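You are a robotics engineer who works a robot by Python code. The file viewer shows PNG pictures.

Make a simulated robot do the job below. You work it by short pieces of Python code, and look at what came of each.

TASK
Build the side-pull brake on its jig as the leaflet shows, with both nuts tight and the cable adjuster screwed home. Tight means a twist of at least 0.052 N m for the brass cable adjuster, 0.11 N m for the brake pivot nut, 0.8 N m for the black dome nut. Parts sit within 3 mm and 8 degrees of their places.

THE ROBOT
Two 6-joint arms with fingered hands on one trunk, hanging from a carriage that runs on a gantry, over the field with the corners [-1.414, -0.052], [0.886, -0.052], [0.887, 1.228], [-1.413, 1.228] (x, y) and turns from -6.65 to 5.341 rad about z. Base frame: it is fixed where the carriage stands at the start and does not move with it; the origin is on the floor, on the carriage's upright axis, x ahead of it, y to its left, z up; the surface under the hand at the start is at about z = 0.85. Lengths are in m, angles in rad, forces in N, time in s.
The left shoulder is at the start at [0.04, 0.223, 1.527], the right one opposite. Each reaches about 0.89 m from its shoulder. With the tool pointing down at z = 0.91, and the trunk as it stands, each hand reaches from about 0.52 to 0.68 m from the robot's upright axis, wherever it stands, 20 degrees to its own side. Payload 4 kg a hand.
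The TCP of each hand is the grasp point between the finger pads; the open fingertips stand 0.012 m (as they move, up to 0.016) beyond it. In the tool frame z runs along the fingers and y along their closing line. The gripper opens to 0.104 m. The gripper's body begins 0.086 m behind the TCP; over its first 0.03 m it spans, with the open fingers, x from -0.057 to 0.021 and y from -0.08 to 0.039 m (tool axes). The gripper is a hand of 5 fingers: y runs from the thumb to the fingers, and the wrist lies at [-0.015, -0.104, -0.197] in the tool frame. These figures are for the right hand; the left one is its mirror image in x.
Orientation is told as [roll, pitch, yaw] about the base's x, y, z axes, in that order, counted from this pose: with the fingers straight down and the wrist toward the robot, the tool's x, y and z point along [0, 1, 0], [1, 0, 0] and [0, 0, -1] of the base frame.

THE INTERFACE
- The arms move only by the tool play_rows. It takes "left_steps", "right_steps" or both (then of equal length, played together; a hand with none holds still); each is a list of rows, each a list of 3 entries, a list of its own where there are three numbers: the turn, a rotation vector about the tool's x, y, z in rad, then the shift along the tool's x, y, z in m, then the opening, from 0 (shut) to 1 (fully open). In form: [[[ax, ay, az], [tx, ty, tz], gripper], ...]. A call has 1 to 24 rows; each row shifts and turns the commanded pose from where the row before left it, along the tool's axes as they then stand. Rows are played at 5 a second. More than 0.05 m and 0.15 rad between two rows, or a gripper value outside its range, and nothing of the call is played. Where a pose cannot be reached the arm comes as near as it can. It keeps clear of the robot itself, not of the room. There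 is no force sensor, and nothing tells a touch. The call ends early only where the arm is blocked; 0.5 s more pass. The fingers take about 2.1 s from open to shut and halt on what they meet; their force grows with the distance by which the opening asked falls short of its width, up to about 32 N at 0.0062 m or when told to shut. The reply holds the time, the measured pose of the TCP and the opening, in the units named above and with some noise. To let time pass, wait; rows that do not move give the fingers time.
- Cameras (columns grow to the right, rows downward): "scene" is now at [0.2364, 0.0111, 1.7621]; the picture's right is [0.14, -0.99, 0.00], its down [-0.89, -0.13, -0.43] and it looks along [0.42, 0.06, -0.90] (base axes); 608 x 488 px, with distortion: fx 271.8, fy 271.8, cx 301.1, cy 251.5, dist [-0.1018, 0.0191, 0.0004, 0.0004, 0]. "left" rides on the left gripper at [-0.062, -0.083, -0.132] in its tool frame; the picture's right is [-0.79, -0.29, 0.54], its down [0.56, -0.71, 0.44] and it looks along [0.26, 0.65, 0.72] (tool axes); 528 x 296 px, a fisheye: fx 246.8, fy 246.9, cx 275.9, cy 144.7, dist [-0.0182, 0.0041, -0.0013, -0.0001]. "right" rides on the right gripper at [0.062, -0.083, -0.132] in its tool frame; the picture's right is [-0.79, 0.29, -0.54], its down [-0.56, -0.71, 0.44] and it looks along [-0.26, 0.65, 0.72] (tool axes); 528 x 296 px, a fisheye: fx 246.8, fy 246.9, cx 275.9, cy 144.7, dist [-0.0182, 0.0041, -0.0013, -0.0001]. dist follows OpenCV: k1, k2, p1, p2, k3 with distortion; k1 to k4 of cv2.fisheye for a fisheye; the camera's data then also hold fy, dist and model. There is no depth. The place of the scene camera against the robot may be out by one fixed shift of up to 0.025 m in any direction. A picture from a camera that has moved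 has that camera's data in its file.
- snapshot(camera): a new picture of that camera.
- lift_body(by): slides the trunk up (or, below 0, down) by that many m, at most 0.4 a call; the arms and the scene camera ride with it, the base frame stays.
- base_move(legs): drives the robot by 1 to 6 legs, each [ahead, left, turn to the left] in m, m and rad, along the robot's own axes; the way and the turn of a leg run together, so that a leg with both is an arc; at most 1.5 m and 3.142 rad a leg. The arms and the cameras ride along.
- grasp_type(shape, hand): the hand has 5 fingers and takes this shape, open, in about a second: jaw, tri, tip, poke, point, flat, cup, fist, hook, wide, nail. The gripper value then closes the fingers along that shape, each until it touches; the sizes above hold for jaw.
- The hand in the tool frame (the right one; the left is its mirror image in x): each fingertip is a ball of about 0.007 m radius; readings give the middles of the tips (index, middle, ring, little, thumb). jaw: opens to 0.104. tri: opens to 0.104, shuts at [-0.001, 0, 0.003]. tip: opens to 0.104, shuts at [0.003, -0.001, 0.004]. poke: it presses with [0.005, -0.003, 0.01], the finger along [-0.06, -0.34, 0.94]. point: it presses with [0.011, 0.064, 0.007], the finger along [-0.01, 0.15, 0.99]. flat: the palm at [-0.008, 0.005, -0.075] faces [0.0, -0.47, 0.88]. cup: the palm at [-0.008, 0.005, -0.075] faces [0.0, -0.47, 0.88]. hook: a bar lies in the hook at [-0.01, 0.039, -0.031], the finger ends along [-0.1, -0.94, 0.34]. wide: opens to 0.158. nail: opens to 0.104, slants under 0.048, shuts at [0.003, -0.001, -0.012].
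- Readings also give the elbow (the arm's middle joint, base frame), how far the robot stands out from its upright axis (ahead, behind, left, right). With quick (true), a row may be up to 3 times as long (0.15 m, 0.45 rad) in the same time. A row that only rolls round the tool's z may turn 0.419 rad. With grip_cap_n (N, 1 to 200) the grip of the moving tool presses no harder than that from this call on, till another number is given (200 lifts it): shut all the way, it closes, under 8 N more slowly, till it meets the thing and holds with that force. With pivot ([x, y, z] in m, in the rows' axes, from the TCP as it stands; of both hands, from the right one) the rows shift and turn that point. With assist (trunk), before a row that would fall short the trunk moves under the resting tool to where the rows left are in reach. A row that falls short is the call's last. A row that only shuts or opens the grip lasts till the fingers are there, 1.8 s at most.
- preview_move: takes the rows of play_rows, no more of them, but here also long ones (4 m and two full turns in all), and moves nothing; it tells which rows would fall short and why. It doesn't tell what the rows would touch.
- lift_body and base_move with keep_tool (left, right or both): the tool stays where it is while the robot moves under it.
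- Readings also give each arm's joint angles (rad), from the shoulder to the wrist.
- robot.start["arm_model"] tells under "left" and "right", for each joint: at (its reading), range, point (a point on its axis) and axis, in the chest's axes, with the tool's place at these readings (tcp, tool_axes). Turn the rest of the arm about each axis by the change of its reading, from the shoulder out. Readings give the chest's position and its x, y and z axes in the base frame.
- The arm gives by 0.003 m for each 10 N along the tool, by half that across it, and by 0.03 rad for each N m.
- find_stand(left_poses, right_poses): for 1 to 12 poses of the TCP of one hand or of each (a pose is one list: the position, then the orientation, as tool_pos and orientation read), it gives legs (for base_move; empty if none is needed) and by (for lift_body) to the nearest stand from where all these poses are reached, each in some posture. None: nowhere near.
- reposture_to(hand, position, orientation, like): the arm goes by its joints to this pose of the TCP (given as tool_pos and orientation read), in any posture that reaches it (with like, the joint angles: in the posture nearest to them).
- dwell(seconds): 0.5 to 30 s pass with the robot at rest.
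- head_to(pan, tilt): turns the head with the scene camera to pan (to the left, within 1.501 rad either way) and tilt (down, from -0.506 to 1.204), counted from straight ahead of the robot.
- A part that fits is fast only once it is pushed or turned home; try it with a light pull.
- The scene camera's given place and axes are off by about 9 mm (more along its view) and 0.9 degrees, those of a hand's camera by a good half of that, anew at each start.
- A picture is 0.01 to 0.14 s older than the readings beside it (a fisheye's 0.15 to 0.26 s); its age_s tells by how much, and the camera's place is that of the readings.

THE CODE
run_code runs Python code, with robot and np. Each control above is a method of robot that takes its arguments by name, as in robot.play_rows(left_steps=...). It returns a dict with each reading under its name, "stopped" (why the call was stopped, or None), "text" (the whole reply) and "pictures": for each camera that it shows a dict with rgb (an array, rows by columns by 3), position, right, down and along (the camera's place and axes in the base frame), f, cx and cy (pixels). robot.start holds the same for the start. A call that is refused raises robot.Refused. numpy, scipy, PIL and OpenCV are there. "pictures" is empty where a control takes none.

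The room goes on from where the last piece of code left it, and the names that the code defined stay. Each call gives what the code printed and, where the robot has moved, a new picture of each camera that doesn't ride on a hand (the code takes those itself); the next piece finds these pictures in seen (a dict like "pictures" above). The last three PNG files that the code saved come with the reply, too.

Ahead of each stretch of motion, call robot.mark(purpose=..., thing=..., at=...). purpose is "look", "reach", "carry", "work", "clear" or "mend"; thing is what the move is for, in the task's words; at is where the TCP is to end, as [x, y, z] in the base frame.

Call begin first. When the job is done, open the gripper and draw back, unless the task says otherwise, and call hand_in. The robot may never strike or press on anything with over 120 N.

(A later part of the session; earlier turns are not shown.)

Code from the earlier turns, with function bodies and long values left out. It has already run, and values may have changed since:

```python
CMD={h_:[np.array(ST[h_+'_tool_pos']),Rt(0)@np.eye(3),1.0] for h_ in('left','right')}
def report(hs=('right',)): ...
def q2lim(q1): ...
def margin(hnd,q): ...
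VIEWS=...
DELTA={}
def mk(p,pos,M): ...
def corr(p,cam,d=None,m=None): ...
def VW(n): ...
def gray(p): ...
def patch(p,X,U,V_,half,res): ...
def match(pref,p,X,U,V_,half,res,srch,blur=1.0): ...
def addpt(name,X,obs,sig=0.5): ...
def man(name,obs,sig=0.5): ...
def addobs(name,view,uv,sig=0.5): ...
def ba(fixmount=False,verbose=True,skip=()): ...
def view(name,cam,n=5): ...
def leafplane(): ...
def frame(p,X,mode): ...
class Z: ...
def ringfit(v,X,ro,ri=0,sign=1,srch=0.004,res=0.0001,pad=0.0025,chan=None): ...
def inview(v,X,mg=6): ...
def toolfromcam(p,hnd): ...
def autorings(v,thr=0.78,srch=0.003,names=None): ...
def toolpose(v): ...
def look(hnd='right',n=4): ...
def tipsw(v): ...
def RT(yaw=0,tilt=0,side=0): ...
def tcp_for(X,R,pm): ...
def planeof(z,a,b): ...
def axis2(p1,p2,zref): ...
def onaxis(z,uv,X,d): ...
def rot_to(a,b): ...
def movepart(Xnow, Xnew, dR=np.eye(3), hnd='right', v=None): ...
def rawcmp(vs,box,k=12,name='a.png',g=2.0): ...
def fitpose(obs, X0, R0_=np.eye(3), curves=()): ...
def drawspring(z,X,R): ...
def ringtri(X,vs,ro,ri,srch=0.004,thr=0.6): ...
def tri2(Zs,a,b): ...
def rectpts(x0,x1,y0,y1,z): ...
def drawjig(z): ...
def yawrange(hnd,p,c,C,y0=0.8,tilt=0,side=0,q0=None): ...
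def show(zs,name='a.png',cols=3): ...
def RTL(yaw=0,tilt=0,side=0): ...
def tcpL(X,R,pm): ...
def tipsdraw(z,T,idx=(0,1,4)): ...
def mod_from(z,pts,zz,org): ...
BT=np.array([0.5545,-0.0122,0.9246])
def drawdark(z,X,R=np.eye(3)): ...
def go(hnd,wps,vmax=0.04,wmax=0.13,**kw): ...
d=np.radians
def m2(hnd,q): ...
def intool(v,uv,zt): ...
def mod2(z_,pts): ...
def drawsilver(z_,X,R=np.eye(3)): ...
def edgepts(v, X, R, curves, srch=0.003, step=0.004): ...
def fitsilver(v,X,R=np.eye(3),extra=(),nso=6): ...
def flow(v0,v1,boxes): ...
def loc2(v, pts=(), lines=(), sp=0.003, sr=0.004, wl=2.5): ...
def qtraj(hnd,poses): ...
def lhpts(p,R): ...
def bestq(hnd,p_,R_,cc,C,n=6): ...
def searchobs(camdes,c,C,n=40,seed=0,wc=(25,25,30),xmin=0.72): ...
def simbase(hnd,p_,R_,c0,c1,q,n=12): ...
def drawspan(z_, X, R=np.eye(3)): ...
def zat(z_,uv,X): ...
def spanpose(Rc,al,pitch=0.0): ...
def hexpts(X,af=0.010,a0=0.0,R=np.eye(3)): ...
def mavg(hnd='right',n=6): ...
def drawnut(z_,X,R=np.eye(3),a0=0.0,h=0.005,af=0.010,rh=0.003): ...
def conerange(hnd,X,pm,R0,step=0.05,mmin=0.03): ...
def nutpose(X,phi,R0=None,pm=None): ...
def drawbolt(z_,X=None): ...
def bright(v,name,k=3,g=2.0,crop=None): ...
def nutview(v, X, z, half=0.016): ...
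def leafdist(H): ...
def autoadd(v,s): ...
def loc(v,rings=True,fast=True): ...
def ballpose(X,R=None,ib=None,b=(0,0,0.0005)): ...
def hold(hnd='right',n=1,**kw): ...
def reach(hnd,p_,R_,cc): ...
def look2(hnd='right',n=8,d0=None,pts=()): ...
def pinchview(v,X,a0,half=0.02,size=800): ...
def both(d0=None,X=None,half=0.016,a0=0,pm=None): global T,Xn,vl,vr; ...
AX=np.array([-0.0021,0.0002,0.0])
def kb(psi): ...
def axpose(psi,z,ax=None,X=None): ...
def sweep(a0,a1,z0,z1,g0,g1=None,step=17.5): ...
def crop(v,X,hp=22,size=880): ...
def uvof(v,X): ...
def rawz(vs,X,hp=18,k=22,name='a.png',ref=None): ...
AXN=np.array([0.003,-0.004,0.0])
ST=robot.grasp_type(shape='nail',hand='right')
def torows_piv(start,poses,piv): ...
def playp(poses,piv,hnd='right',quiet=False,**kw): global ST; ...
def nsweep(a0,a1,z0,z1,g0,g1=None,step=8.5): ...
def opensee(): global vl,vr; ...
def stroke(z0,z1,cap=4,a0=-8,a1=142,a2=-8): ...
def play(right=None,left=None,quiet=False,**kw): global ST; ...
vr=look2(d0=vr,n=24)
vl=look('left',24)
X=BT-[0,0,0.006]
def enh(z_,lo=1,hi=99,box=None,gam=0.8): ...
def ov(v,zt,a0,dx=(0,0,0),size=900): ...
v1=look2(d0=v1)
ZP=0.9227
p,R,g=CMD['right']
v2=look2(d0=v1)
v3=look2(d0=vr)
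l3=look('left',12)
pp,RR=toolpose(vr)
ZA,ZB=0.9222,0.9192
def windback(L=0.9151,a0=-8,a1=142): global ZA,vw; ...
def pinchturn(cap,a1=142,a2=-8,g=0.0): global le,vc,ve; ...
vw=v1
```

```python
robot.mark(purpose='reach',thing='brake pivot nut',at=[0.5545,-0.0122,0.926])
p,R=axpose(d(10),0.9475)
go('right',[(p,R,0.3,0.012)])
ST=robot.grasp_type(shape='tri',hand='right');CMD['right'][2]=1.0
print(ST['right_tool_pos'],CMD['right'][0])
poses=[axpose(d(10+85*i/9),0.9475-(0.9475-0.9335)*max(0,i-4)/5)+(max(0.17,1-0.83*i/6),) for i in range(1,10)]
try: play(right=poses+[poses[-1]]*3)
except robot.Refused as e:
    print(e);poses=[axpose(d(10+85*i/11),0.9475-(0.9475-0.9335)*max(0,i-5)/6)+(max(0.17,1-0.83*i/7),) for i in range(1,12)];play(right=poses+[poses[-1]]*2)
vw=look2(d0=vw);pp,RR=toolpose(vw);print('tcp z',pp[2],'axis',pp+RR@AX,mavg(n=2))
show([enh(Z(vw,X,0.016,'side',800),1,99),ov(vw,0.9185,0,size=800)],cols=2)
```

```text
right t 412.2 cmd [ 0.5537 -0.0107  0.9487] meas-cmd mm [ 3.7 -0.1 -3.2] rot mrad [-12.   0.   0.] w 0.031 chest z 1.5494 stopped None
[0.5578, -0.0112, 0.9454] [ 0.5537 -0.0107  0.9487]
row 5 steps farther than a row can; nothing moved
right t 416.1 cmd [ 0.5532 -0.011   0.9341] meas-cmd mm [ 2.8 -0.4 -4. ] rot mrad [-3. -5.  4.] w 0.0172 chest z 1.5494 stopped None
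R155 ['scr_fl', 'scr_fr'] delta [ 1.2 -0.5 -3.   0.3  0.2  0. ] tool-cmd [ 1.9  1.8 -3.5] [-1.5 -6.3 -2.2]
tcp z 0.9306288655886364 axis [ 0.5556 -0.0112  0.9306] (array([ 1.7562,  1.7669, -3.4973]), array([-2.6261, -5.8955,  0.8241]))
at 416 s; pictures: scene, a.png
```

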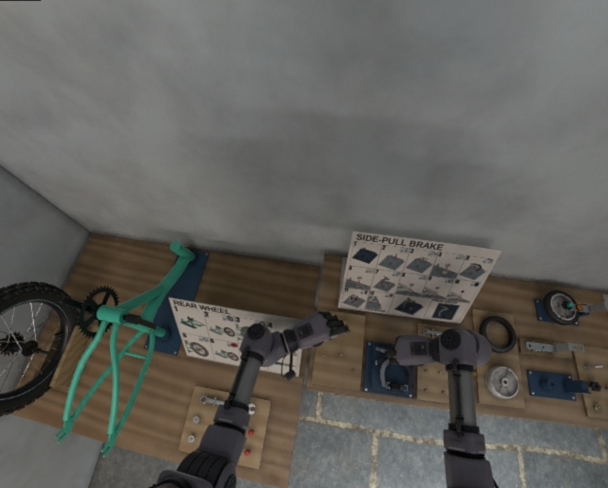

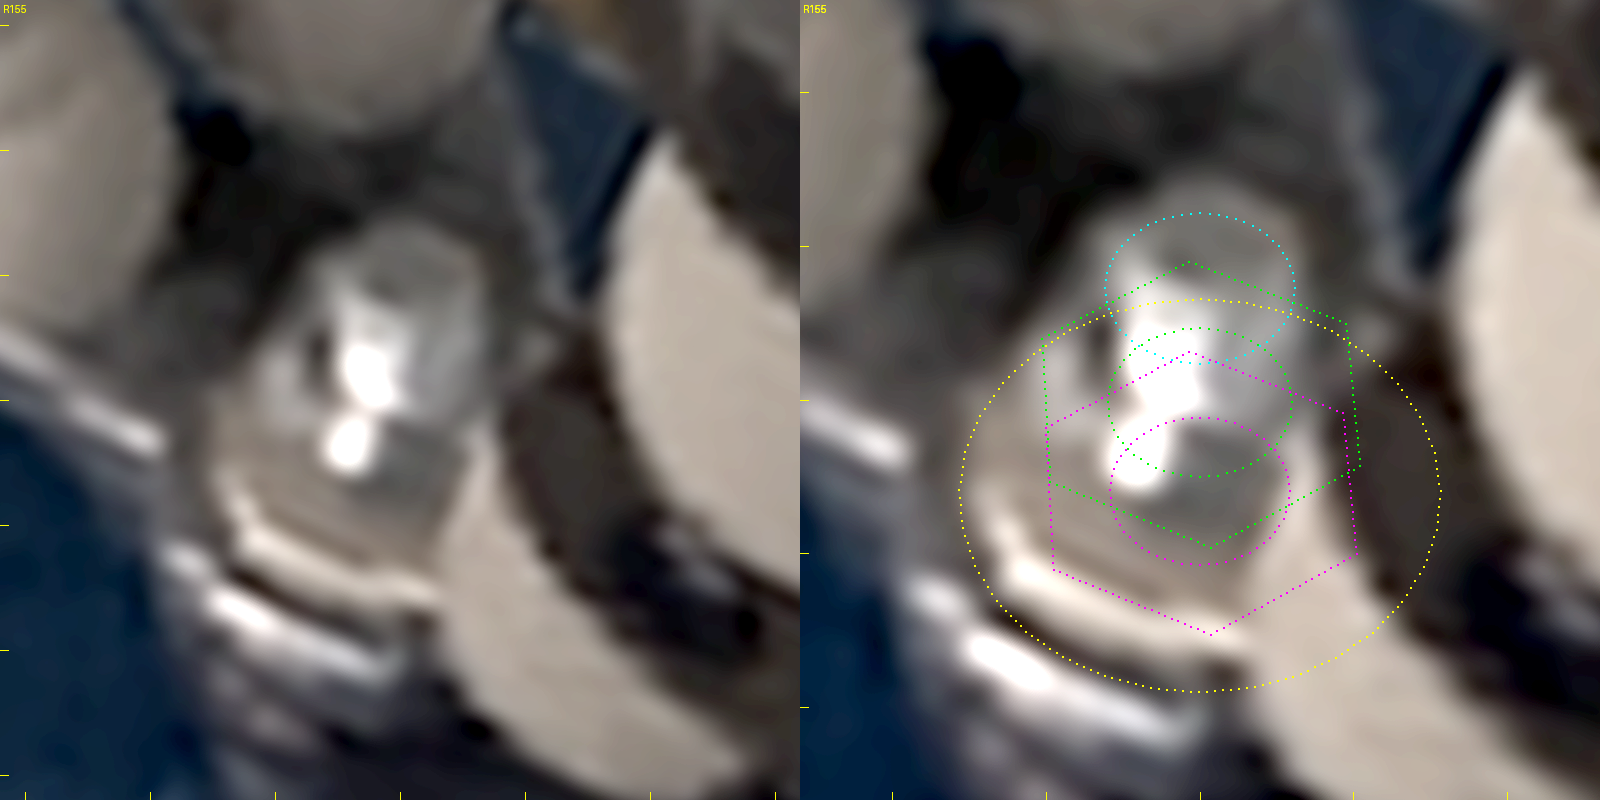

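```python
CMD['right'][0]=CMD['right'][0]-[0,0,0.0037]
robot.mark(purpose='work',thing='brake pivot nut',at=[0.5545,-0.0122,0.925])
OFFX=np.array([-0.0005,-0.0003,0])
def tp(a,z,g):
    p,R=axpose(d(a),z);return (p+OFFX,R,g)
play(right=[tp(95,0.9258,0.15)]*2);print(mavg(n=2))
play(right=[tp(95,0.9235,0.08),tp(95,0.9215,0.0),tp(95,0.9205,0.0),tp(95,0.9205,0.0)],grip_cap_n=12);print(mavg(n=2),np.array(ST['right_fingertips'])[[0,1,4]].tolist())
vc=look2(d0='R152');pp,RR=toolpose(vc);print('tcp z',pp[2],'axis',pp+RR@AX);lc=look('left',12)
show([enh(Z(v,X,0.02,'side',800),1,99) for v in (vc,lc)],cols=2)
```

```text
right t 416.6 cmd [ 0.5527 -0.0113  0.9264] meas-cmd mm [ 3.8 -0.1  0.1] rot mrad [-3. -5.  2.] w 0.0164 chest z 1.5495 stopped None
(array([3.3787, 1.2436, 0.1828]), array([-0.5456, -6.3716, -0.867 ]))
right t 418.6 cmd [ 0.5527 -0.0113  0.9211] meas-cmd mm [ 2.9 -1.   7.1] rot mrad [-0. -8.  3.] w 0.0 chest z 1.5496 stopped None
(array([ 1.5801, -1.1736,  7.024 ]), array([-1.7218, -4.9862,  0.7102])) [[0.0069, 0.0085, 0.0049], [-0.0101, 0.0035, 0.0039], [-0.0002, -0.0117, 0.0044]]
R156 ['scr_fr'] delta [ 1.6  0.1 -1.2  0.   1.5 -1.1] tool-cmd [1.6 0.3 5.9] [-0.3 -4.6 -0.4]
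tcp z 0.927029717047256 axis [ 0.5547 -0.013   0.927 ]
at 419 s; pictures: scene, a.png
```

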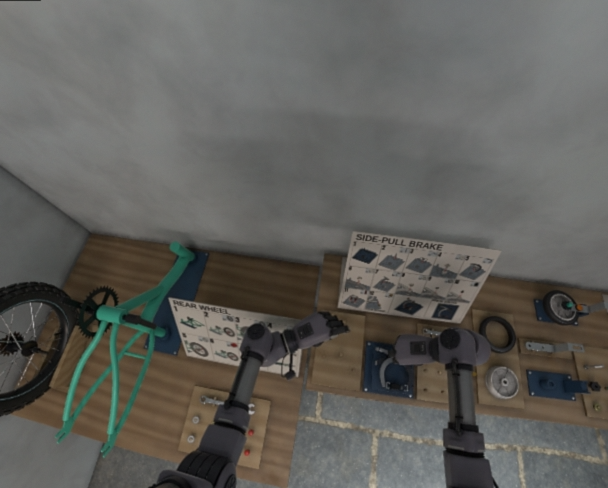

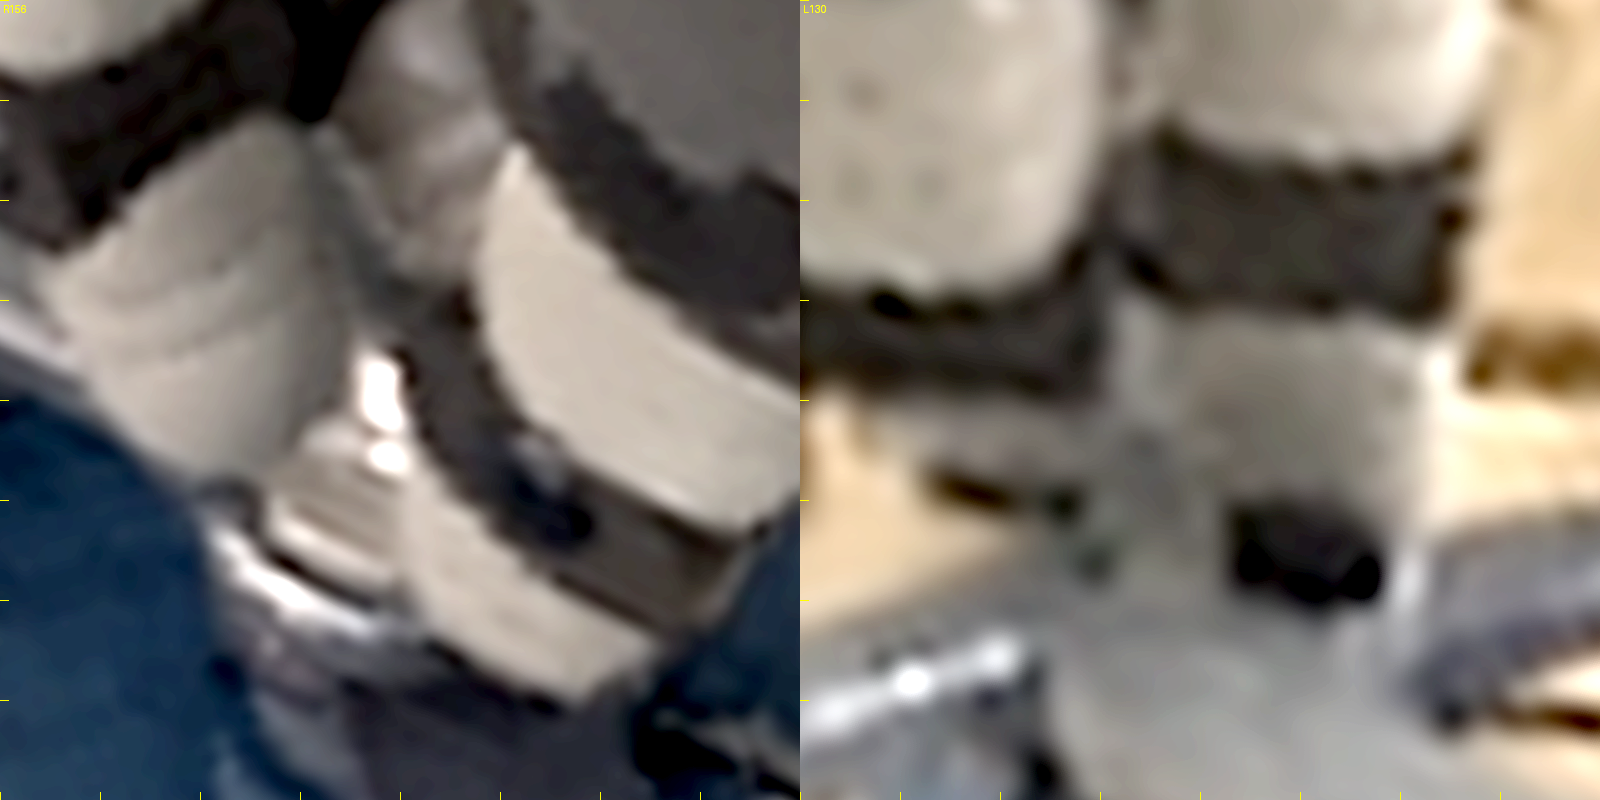

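```python
def tsw(a0,a1,z,g,step=8.4):
    n=int(np.ceil(abs(a1-a0)/step));return [tp(a0+(a1-a0)*i/n,z,g) for i in range(1,n+1)]
def rep2():
    m=mavg(n=1);print('  pos',m[0].round(1),'rot',m[1].round(1),np.array(ST['right_fingertips'])[[0,1,4]].tolist())
VS=[]
play(right=[tp(95,0.9215,0.0)]+tsw(95,45,0.9215,0.0),grip_cap_n=30);rep2();VS.append(look2(d0=vc))
play(right=tsw(45,-10,0.9215,0.0));rep2();VS.append(look2(d0=vr));le=look('left',12)
play(right=[tp(-10,0.9245,0.08),tp(-10,0.928,0.17)]+[tp(-10,0.928,0.17)]*2);rep2();vprev=vr;vr=look2(d0=vr,n=16);vl=look('left',12)
show([enh(Z(v,X,0.016,'side',640),1,99) for v in VS+[le,vprev,vr,vl]],cols=3)
```

```text
right t 421.0 cmd [ 0.5533 -0.0107  0.9225] meas-cmd mm [ 2.6 -0.3  7.3] rot mrad [-10.   1.   0.] w 0.0 chest z 1.5495 stopped None
  pos [ 1.8 -0.1  6. ] rot [-8.8  0.8 -1.7] [[0.0059, 0.0094, 0.0058], [-0.0102, -0.0009, 0.0021], [0.0022, -0.009, 0.0036]]
R157 ['scr_bl', 'scr_br', 'scr_fl'] delta [ 1.3  0.6 -1.4  0.5 -1.  -1.9] tool-cmd [ 2.  -0.9  3.9] [-7.4  1.4 -3.1]
right t 422.9 cmd [ 0.5528 -0.0113  0.9228] meas-cmd mm [3.5 0.2 6.7] rot mrad [-9. -5. -1.] w 0.0 chest z 1.5495 stopped None
  pos [ 2.4 -0.9  5. ] rot [-10.   -7.4  -2.5] [[0.0054, 0.0097, 0.0055], [-0.0099, -0.0026, 0.0004], [0.0027, -0.0077, 0.0041]]
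R158 ['scr_bl'] delta [-0.3 -0.   0.   0.5 -1.4 -1.3] tool-cmd [ 2.9 -2.3  3.7] [-10.3  -7.4  -2.5]
right t 424.2 cmd [ 0.5528 -0.0113  0.9293] meas-cmd mm [ 1.8 -0.5 -1.3] rot mrad [-6. -3. -2.] w 0.0178 chest z 1.5494 stopped None
  pos [3.  0.9 0.1] rot [-5.3 -4.3 -3.4] [[0.0066, 0.0161, 0.0041], [-0.0103, 0.0158, 0.0032], [0.0003, -0.0152, 0.004]]
R159 ['scr_bl'] delta [-0.6  0.5 -0.3 -0.7 -1.8 -1. ] tool-cmd [ 2.2 -1.  -0.9] [-5.9 -3.7 -3.6]
at 424 s; pictures: scene, a.png
```

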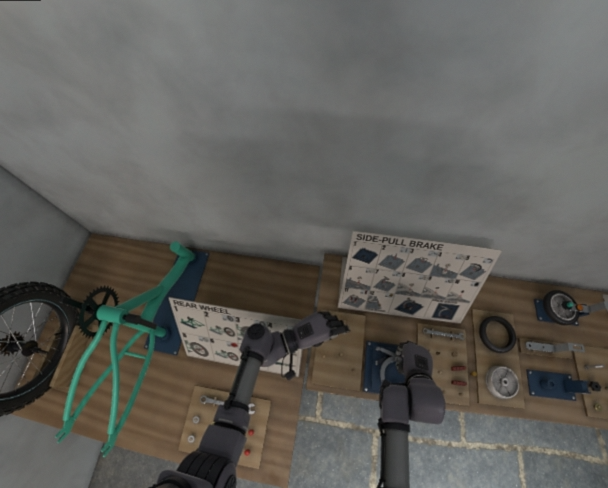

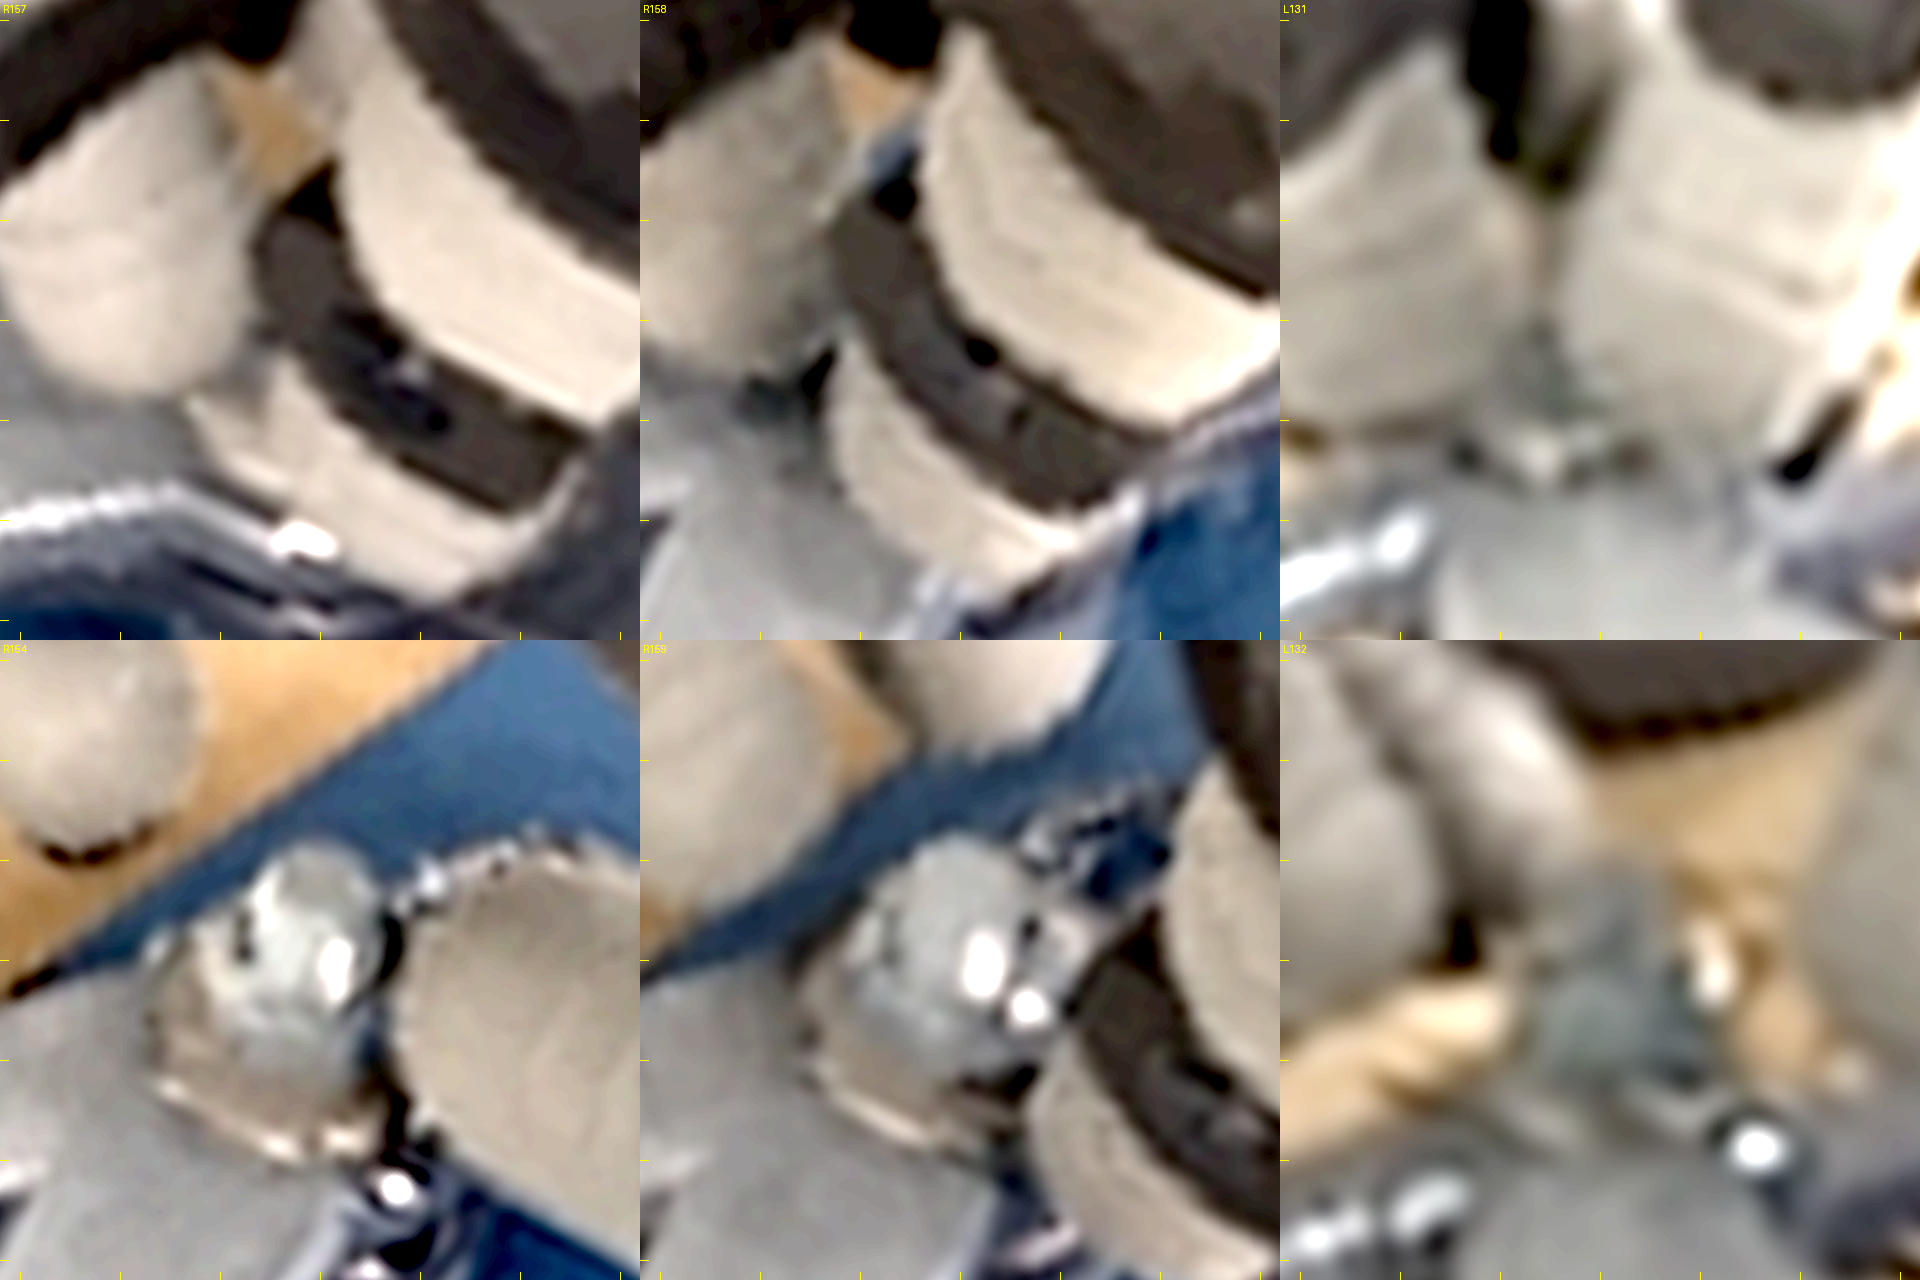

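```python
vr=look2(d0=vr,n=30);vl=look('left',30)
def ov2(v,zt,a0,du=0,dv=0,size=900,h=0.005,half=0.012,lo=1,hi=98.5):
    z_=enh(Z(v,X,half,'side',size),lo,hi);dx=z_.U*du+z_.V*dv;B=BT+dx
    z_.circ(B,0.0024,col=(0,255,255));z_.circ(np.r_[B[:2],0.9135+dx[2]],0.008,col=(255,255,0));z_.circ(np.r_[B[:2],0.9115+dx[2]],0.008,col=(255,128,0))
    drawnut(z_,np.r_[B[:2],zt-h/2+dx[2]],a0=a0,h=h);return z_
show([enh(Z(vr,X,0.012,'side',900),1,98.5),ov2(vr,0.9185,0.1),enh(Z(vl,X,0.012,'side',900),1,98.5),ov2(vl,0.9185,0.1)],cols=2)
```

```text
R160 ['scr_bl'] delta [-0.6  0.6 -0.3 -0.8 -1.9 -1. ] tool-cmd [ 2.1 -1.  -0.8] [-5.9 -3.7 -3.7]
at 424 s; pictures: a.png
```

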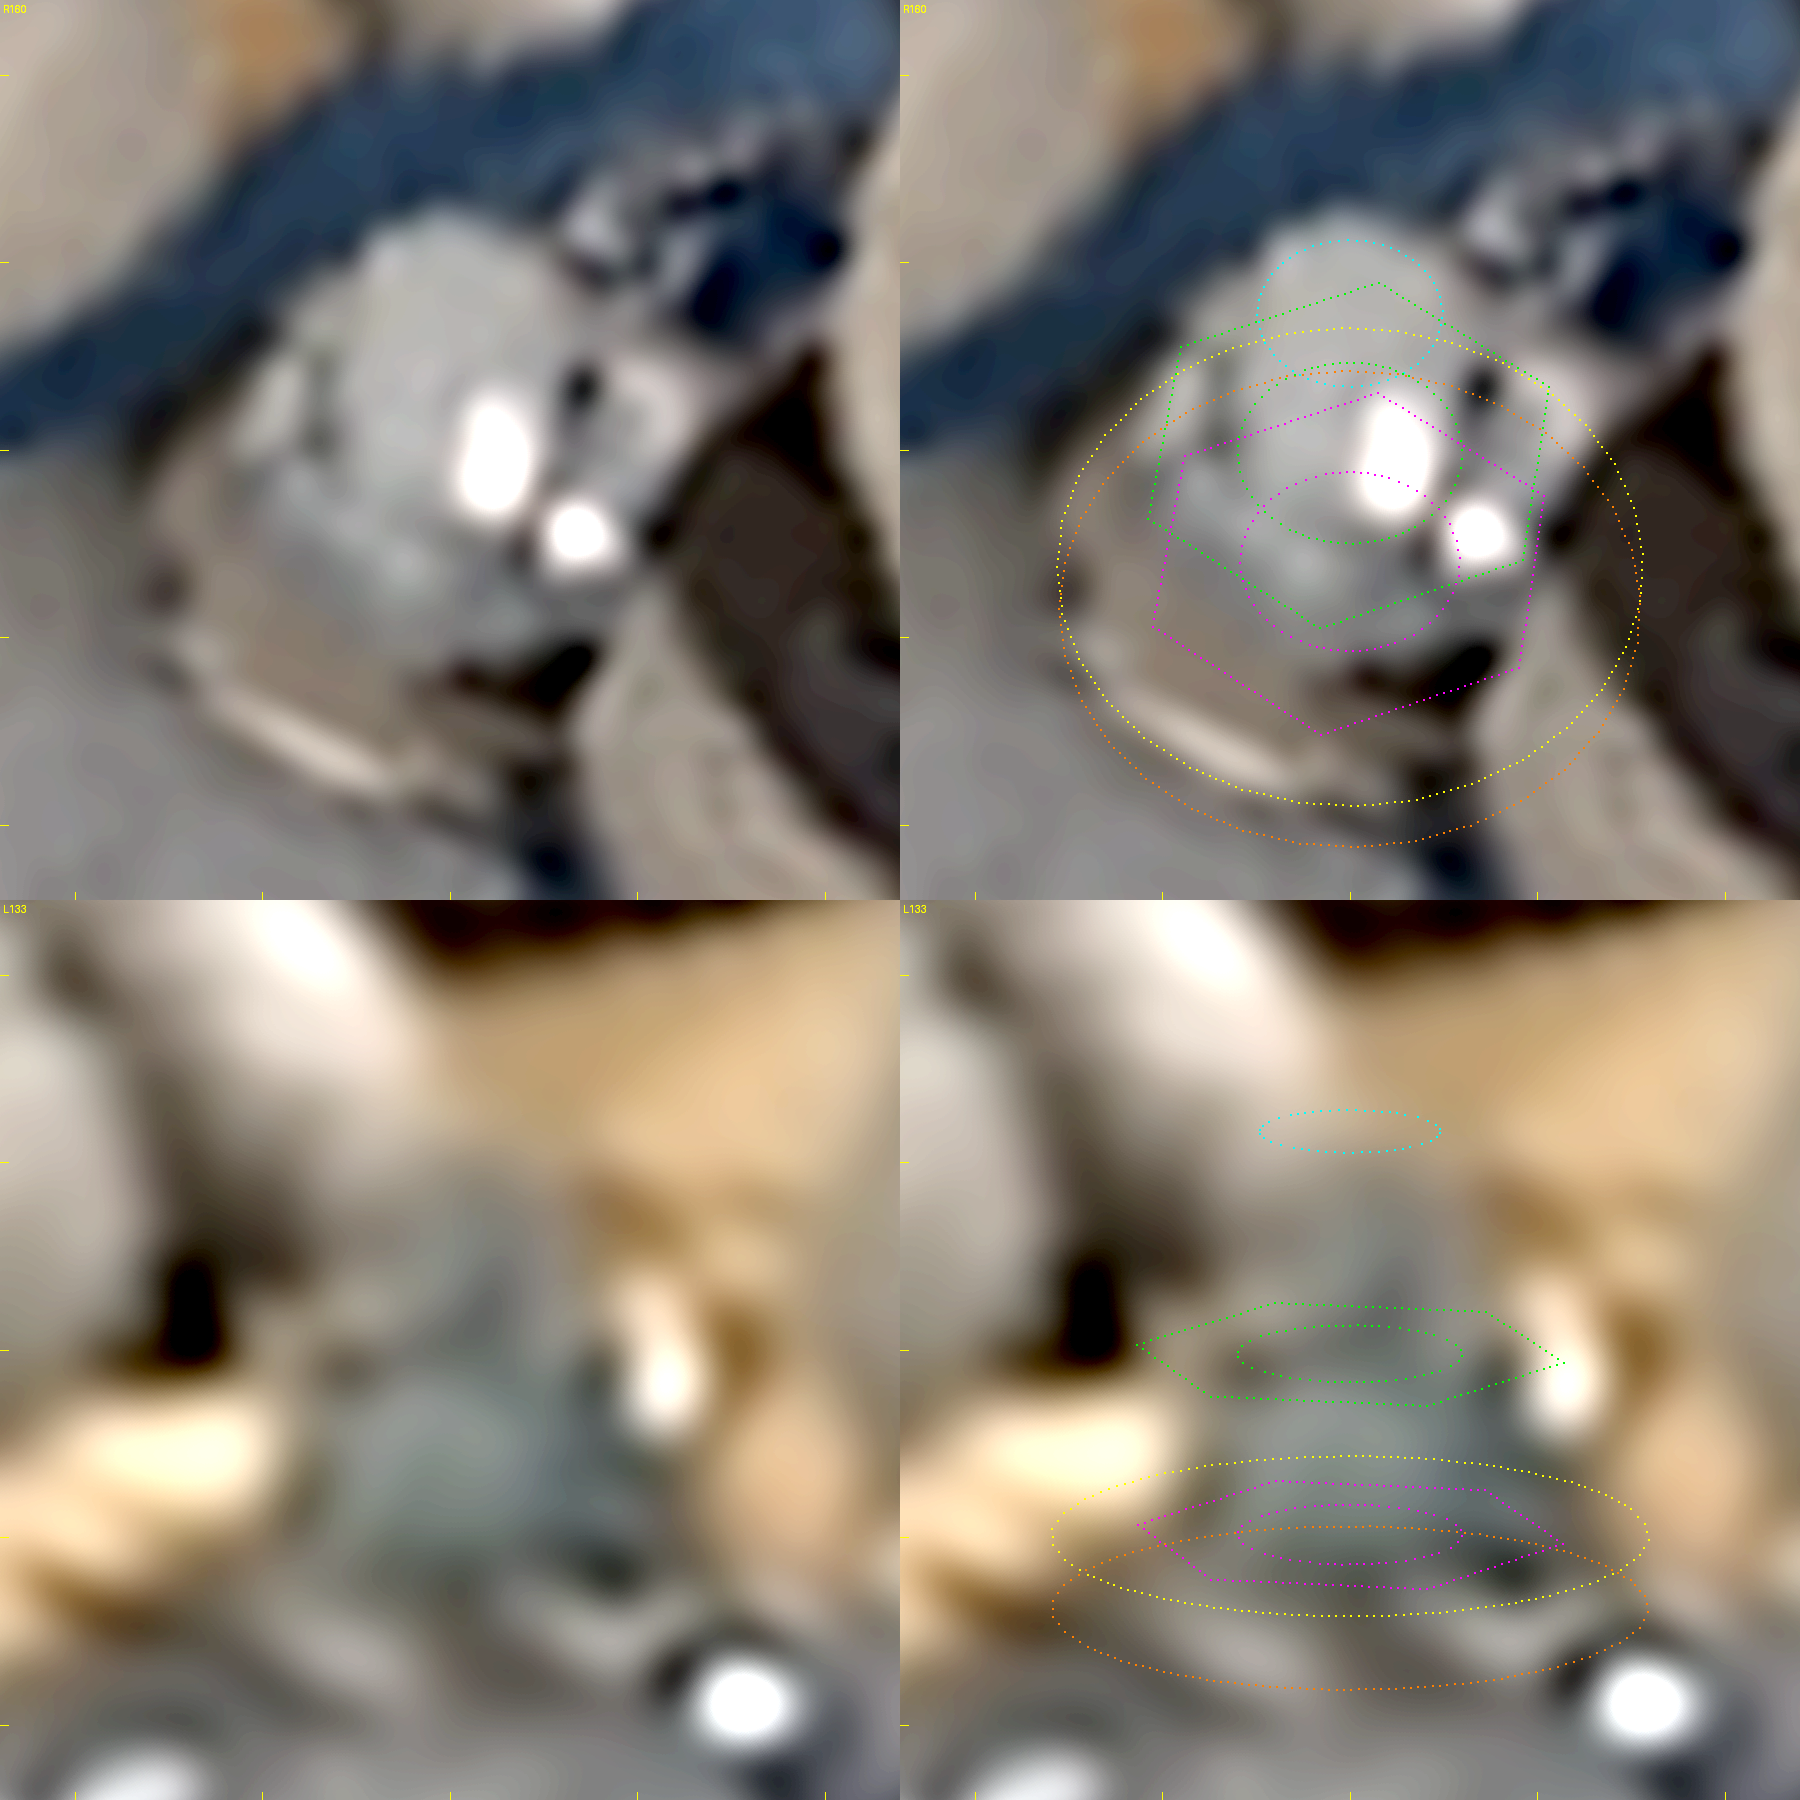

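```python
import copy
def Zsame(v,ref,X,half,size):
    cam,p=VIEWS[ref];q=dict(p);q['rgb']=VIEWS[v][1]['rgb'];q['g']=VIEWS[v][1]['g'];VIEWS['_'+v]=(cam,q);DELTA['_'+v]=DELTA[ref].copy()
    return Z('_'+v,X,half,'side',size)
zs=[]
for v in ['L115','L118','L119','L121','L122','L124','L127','L129','L133']:
    z_=enh(Zsame(v,'L133',X,0.012,600),1,98.5)
    for zz in (0.9115,0.9135,0.9185,0.9235):
        y=z_.px(np.array([[BT[0],BT[1],zz]]))[0][1];z_.d.line([(0,y),(60,y)],fill=(0,255,0));z_.d.line([(540,y),(600,y)],fill=(0,255,0))
    zs.append(z_)
show(zs,cols=3)
zs=[]
for v in ['R134','R138','R139','R142','R143','R145','R150','R154','R160']:
    zs.append(enh(Z(v,X,0.012,'side',600),1,98.5))
show(zs,name='b.png',cols=3)
```

```text
at 424 s; pictures: a.png, b.png
```

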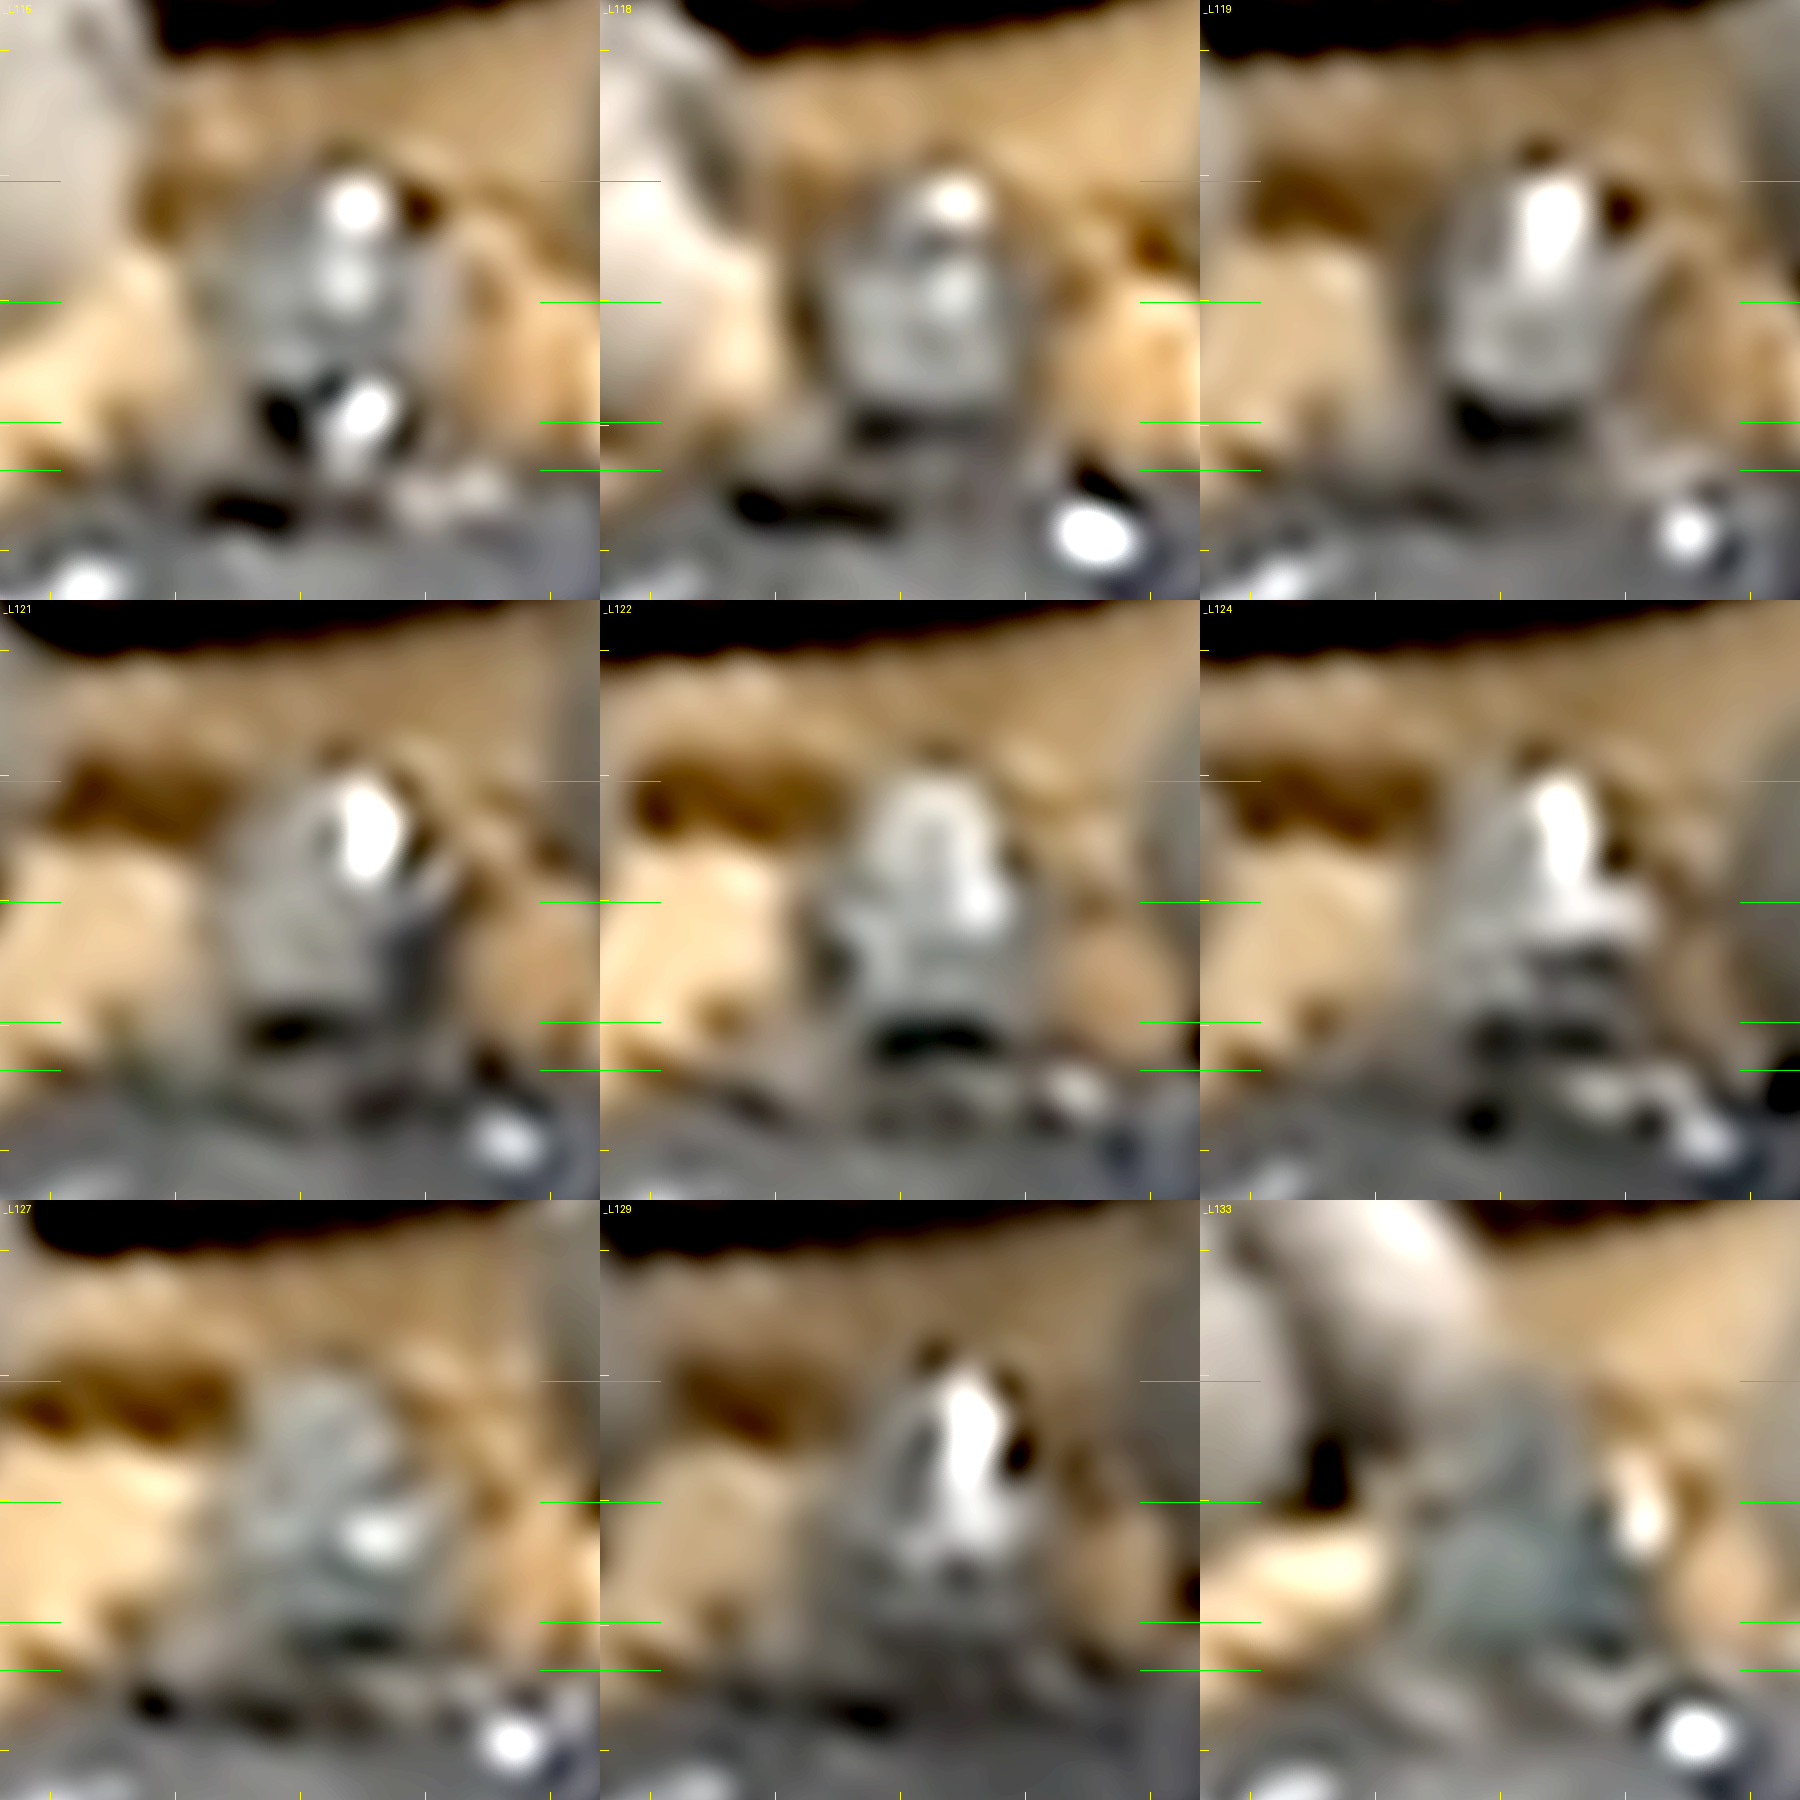

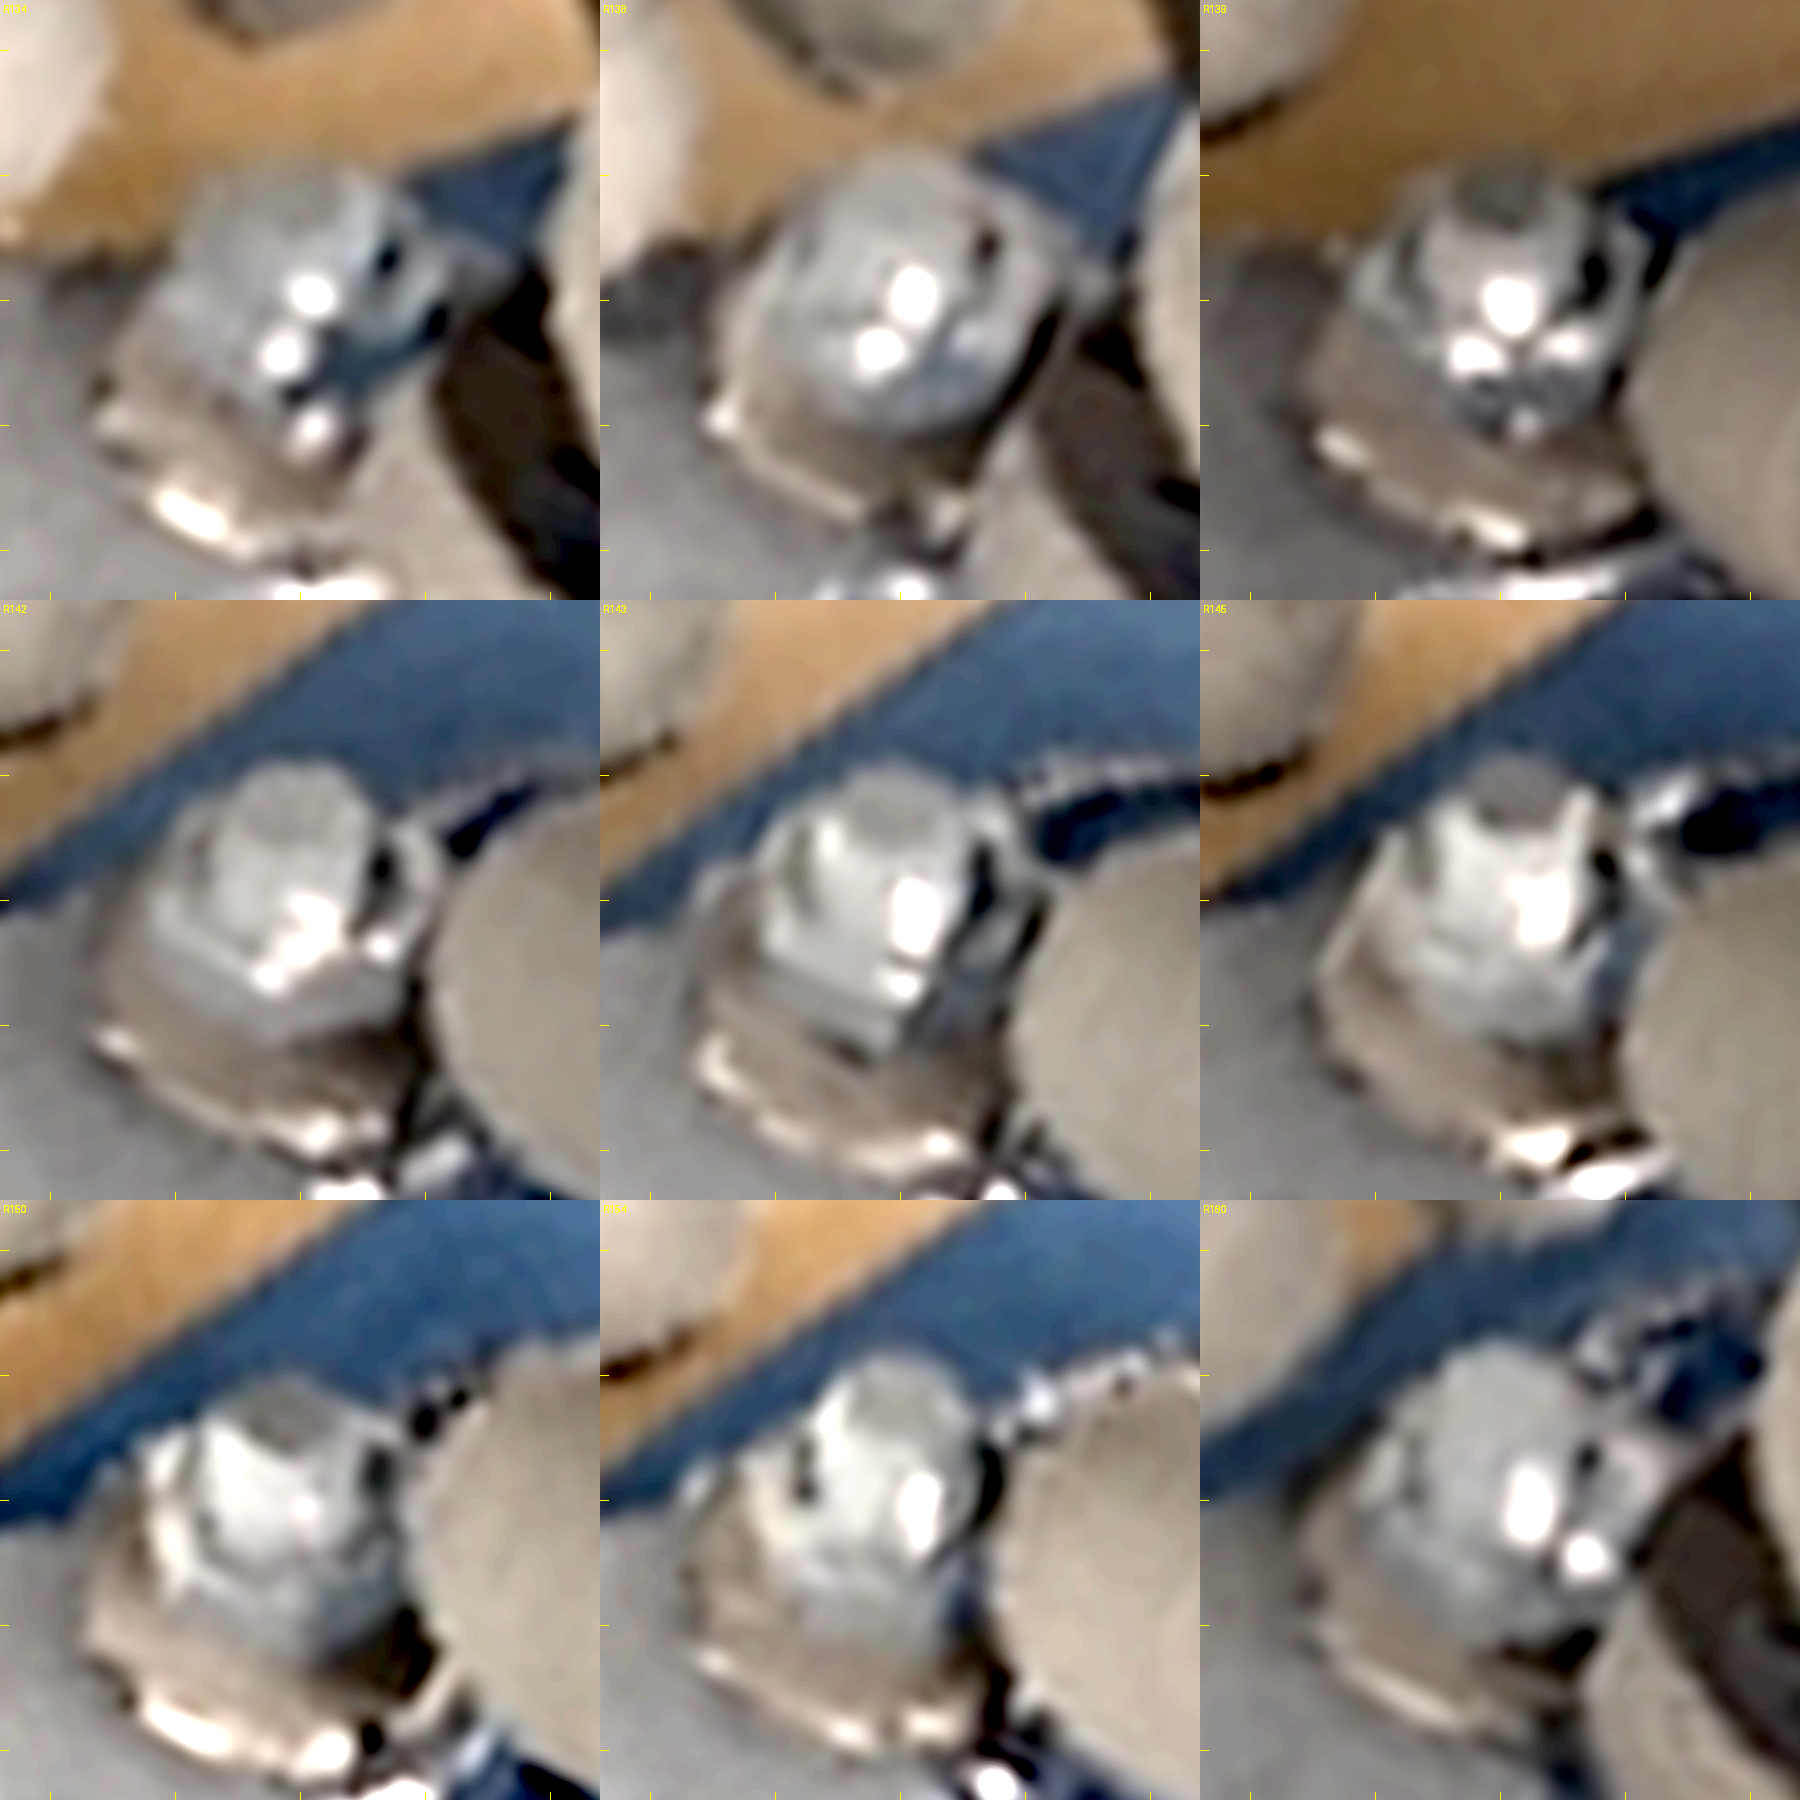

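```python
def tsw2(a0,a1,z0,z1,g,step=15):
    n=int(np.ceil(abs(a1-a0)/step));return [tp(a0+(a1-a0)*i/n,z0+(z1-z0)*i/n,g) for i in range(1,n+1)]
def tstroke(cap=4,zp=0.9228,zo=0.929,a1=140,a2=-10):
    global vr,vl,vw,vc,ve
    play(right=tsw2(-10,a1,0.928,zo,0.17)+[tp(a1,zo,0.17)],quiet=True);vw=look2(d0=vw);print('tcp z',toolpose(vw)[0][2].round(4))
    play(right=[tp(a1,zo-0.001,0.09),tp(a1,zo-0.002,0.04),tp(a1,zp,0.04),tp(a1,zp,0.04),tp(a1,zp,0.04)],grip_cap_n=cap,quiet=True);rep2();vc=look2(d0=vw);print('tcp z',toolpose(vc)[0][2].round(4))
    play(right=tsw2(a1,a2,zp,zp,0.04),quiet=True);rep2();ve=look2(d0=vr);print('tcp z',toolpose(ve)[0][2].round(4))
    play(right=[tp(a2,0.9255,0.1),tp(a2,0.928,0.17)]+[tp(a2,0.928,0.17)]*2,quiet=True);vr=look2(d0=vr,n=20);vl=look('left',16);print('tcp z',toolpose(vr)[0][2].round(4))
vw='R152';vprev=vr
tstroke()
show([enh(Z(v,X,0.013,'side',600),1,98.5) for v in (vw,vc,ve,vprev,vr)]+[enh(Zsame(vl,'L133',X,0.012,600),1,98.5)],cols=3)
```

```text
R161 ['scr_br', 'scr_fr'] delta [ 1.4  0.2 -2.   0.1  1.3 -2.4] tool-cmd [ 0.9  1.1 -1.2] [-1.5 -7.8 -4.3]
tcp z 0.9281
  pos [ 0.2 -0.5  3.5] rot [-2.3 -2.8 -4.2] [[0.0062, 0.0109, 0.0039], [-0.0105, 0.0097, 0.0036], [0.001, -0.006, 0.001]]
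R162 ['scr_br', 'scr_fr'] delta [ 1.1  0.5 -1.5 -0.8  0.8 -2.2] tool-cmd [-0.3  0.3  1.4] [-1.2 -2.4 -6. ]
tcp z 0.9245
  pos [4.8 0.4 3. ] rot [-11.9  -4.8   0.9] [[0.0055, 0.0085, 0.0032], [-0.0099, 0.0067, 0.0031], [0.0, -0.0067, 0.0018]]
R163 ['scr_bl'] delta [-0.6  0.5 -0.2 -0.7 -1.9 -1. ] tool-cmd [ 3.8 -0.8  2.7] [-4.7 -6.8  0.8]
tcp z 0.9269
R164 ['scr_bl'] delta [-0.   0.4 -0.2 -0.5 -0.9 -1.5] tool-cmd [ 2.6 -1.1 -1.1] [-2.8 -5.   0. ]
tcp z 0.9283
at 439 s; pictures: scene, a.png
```

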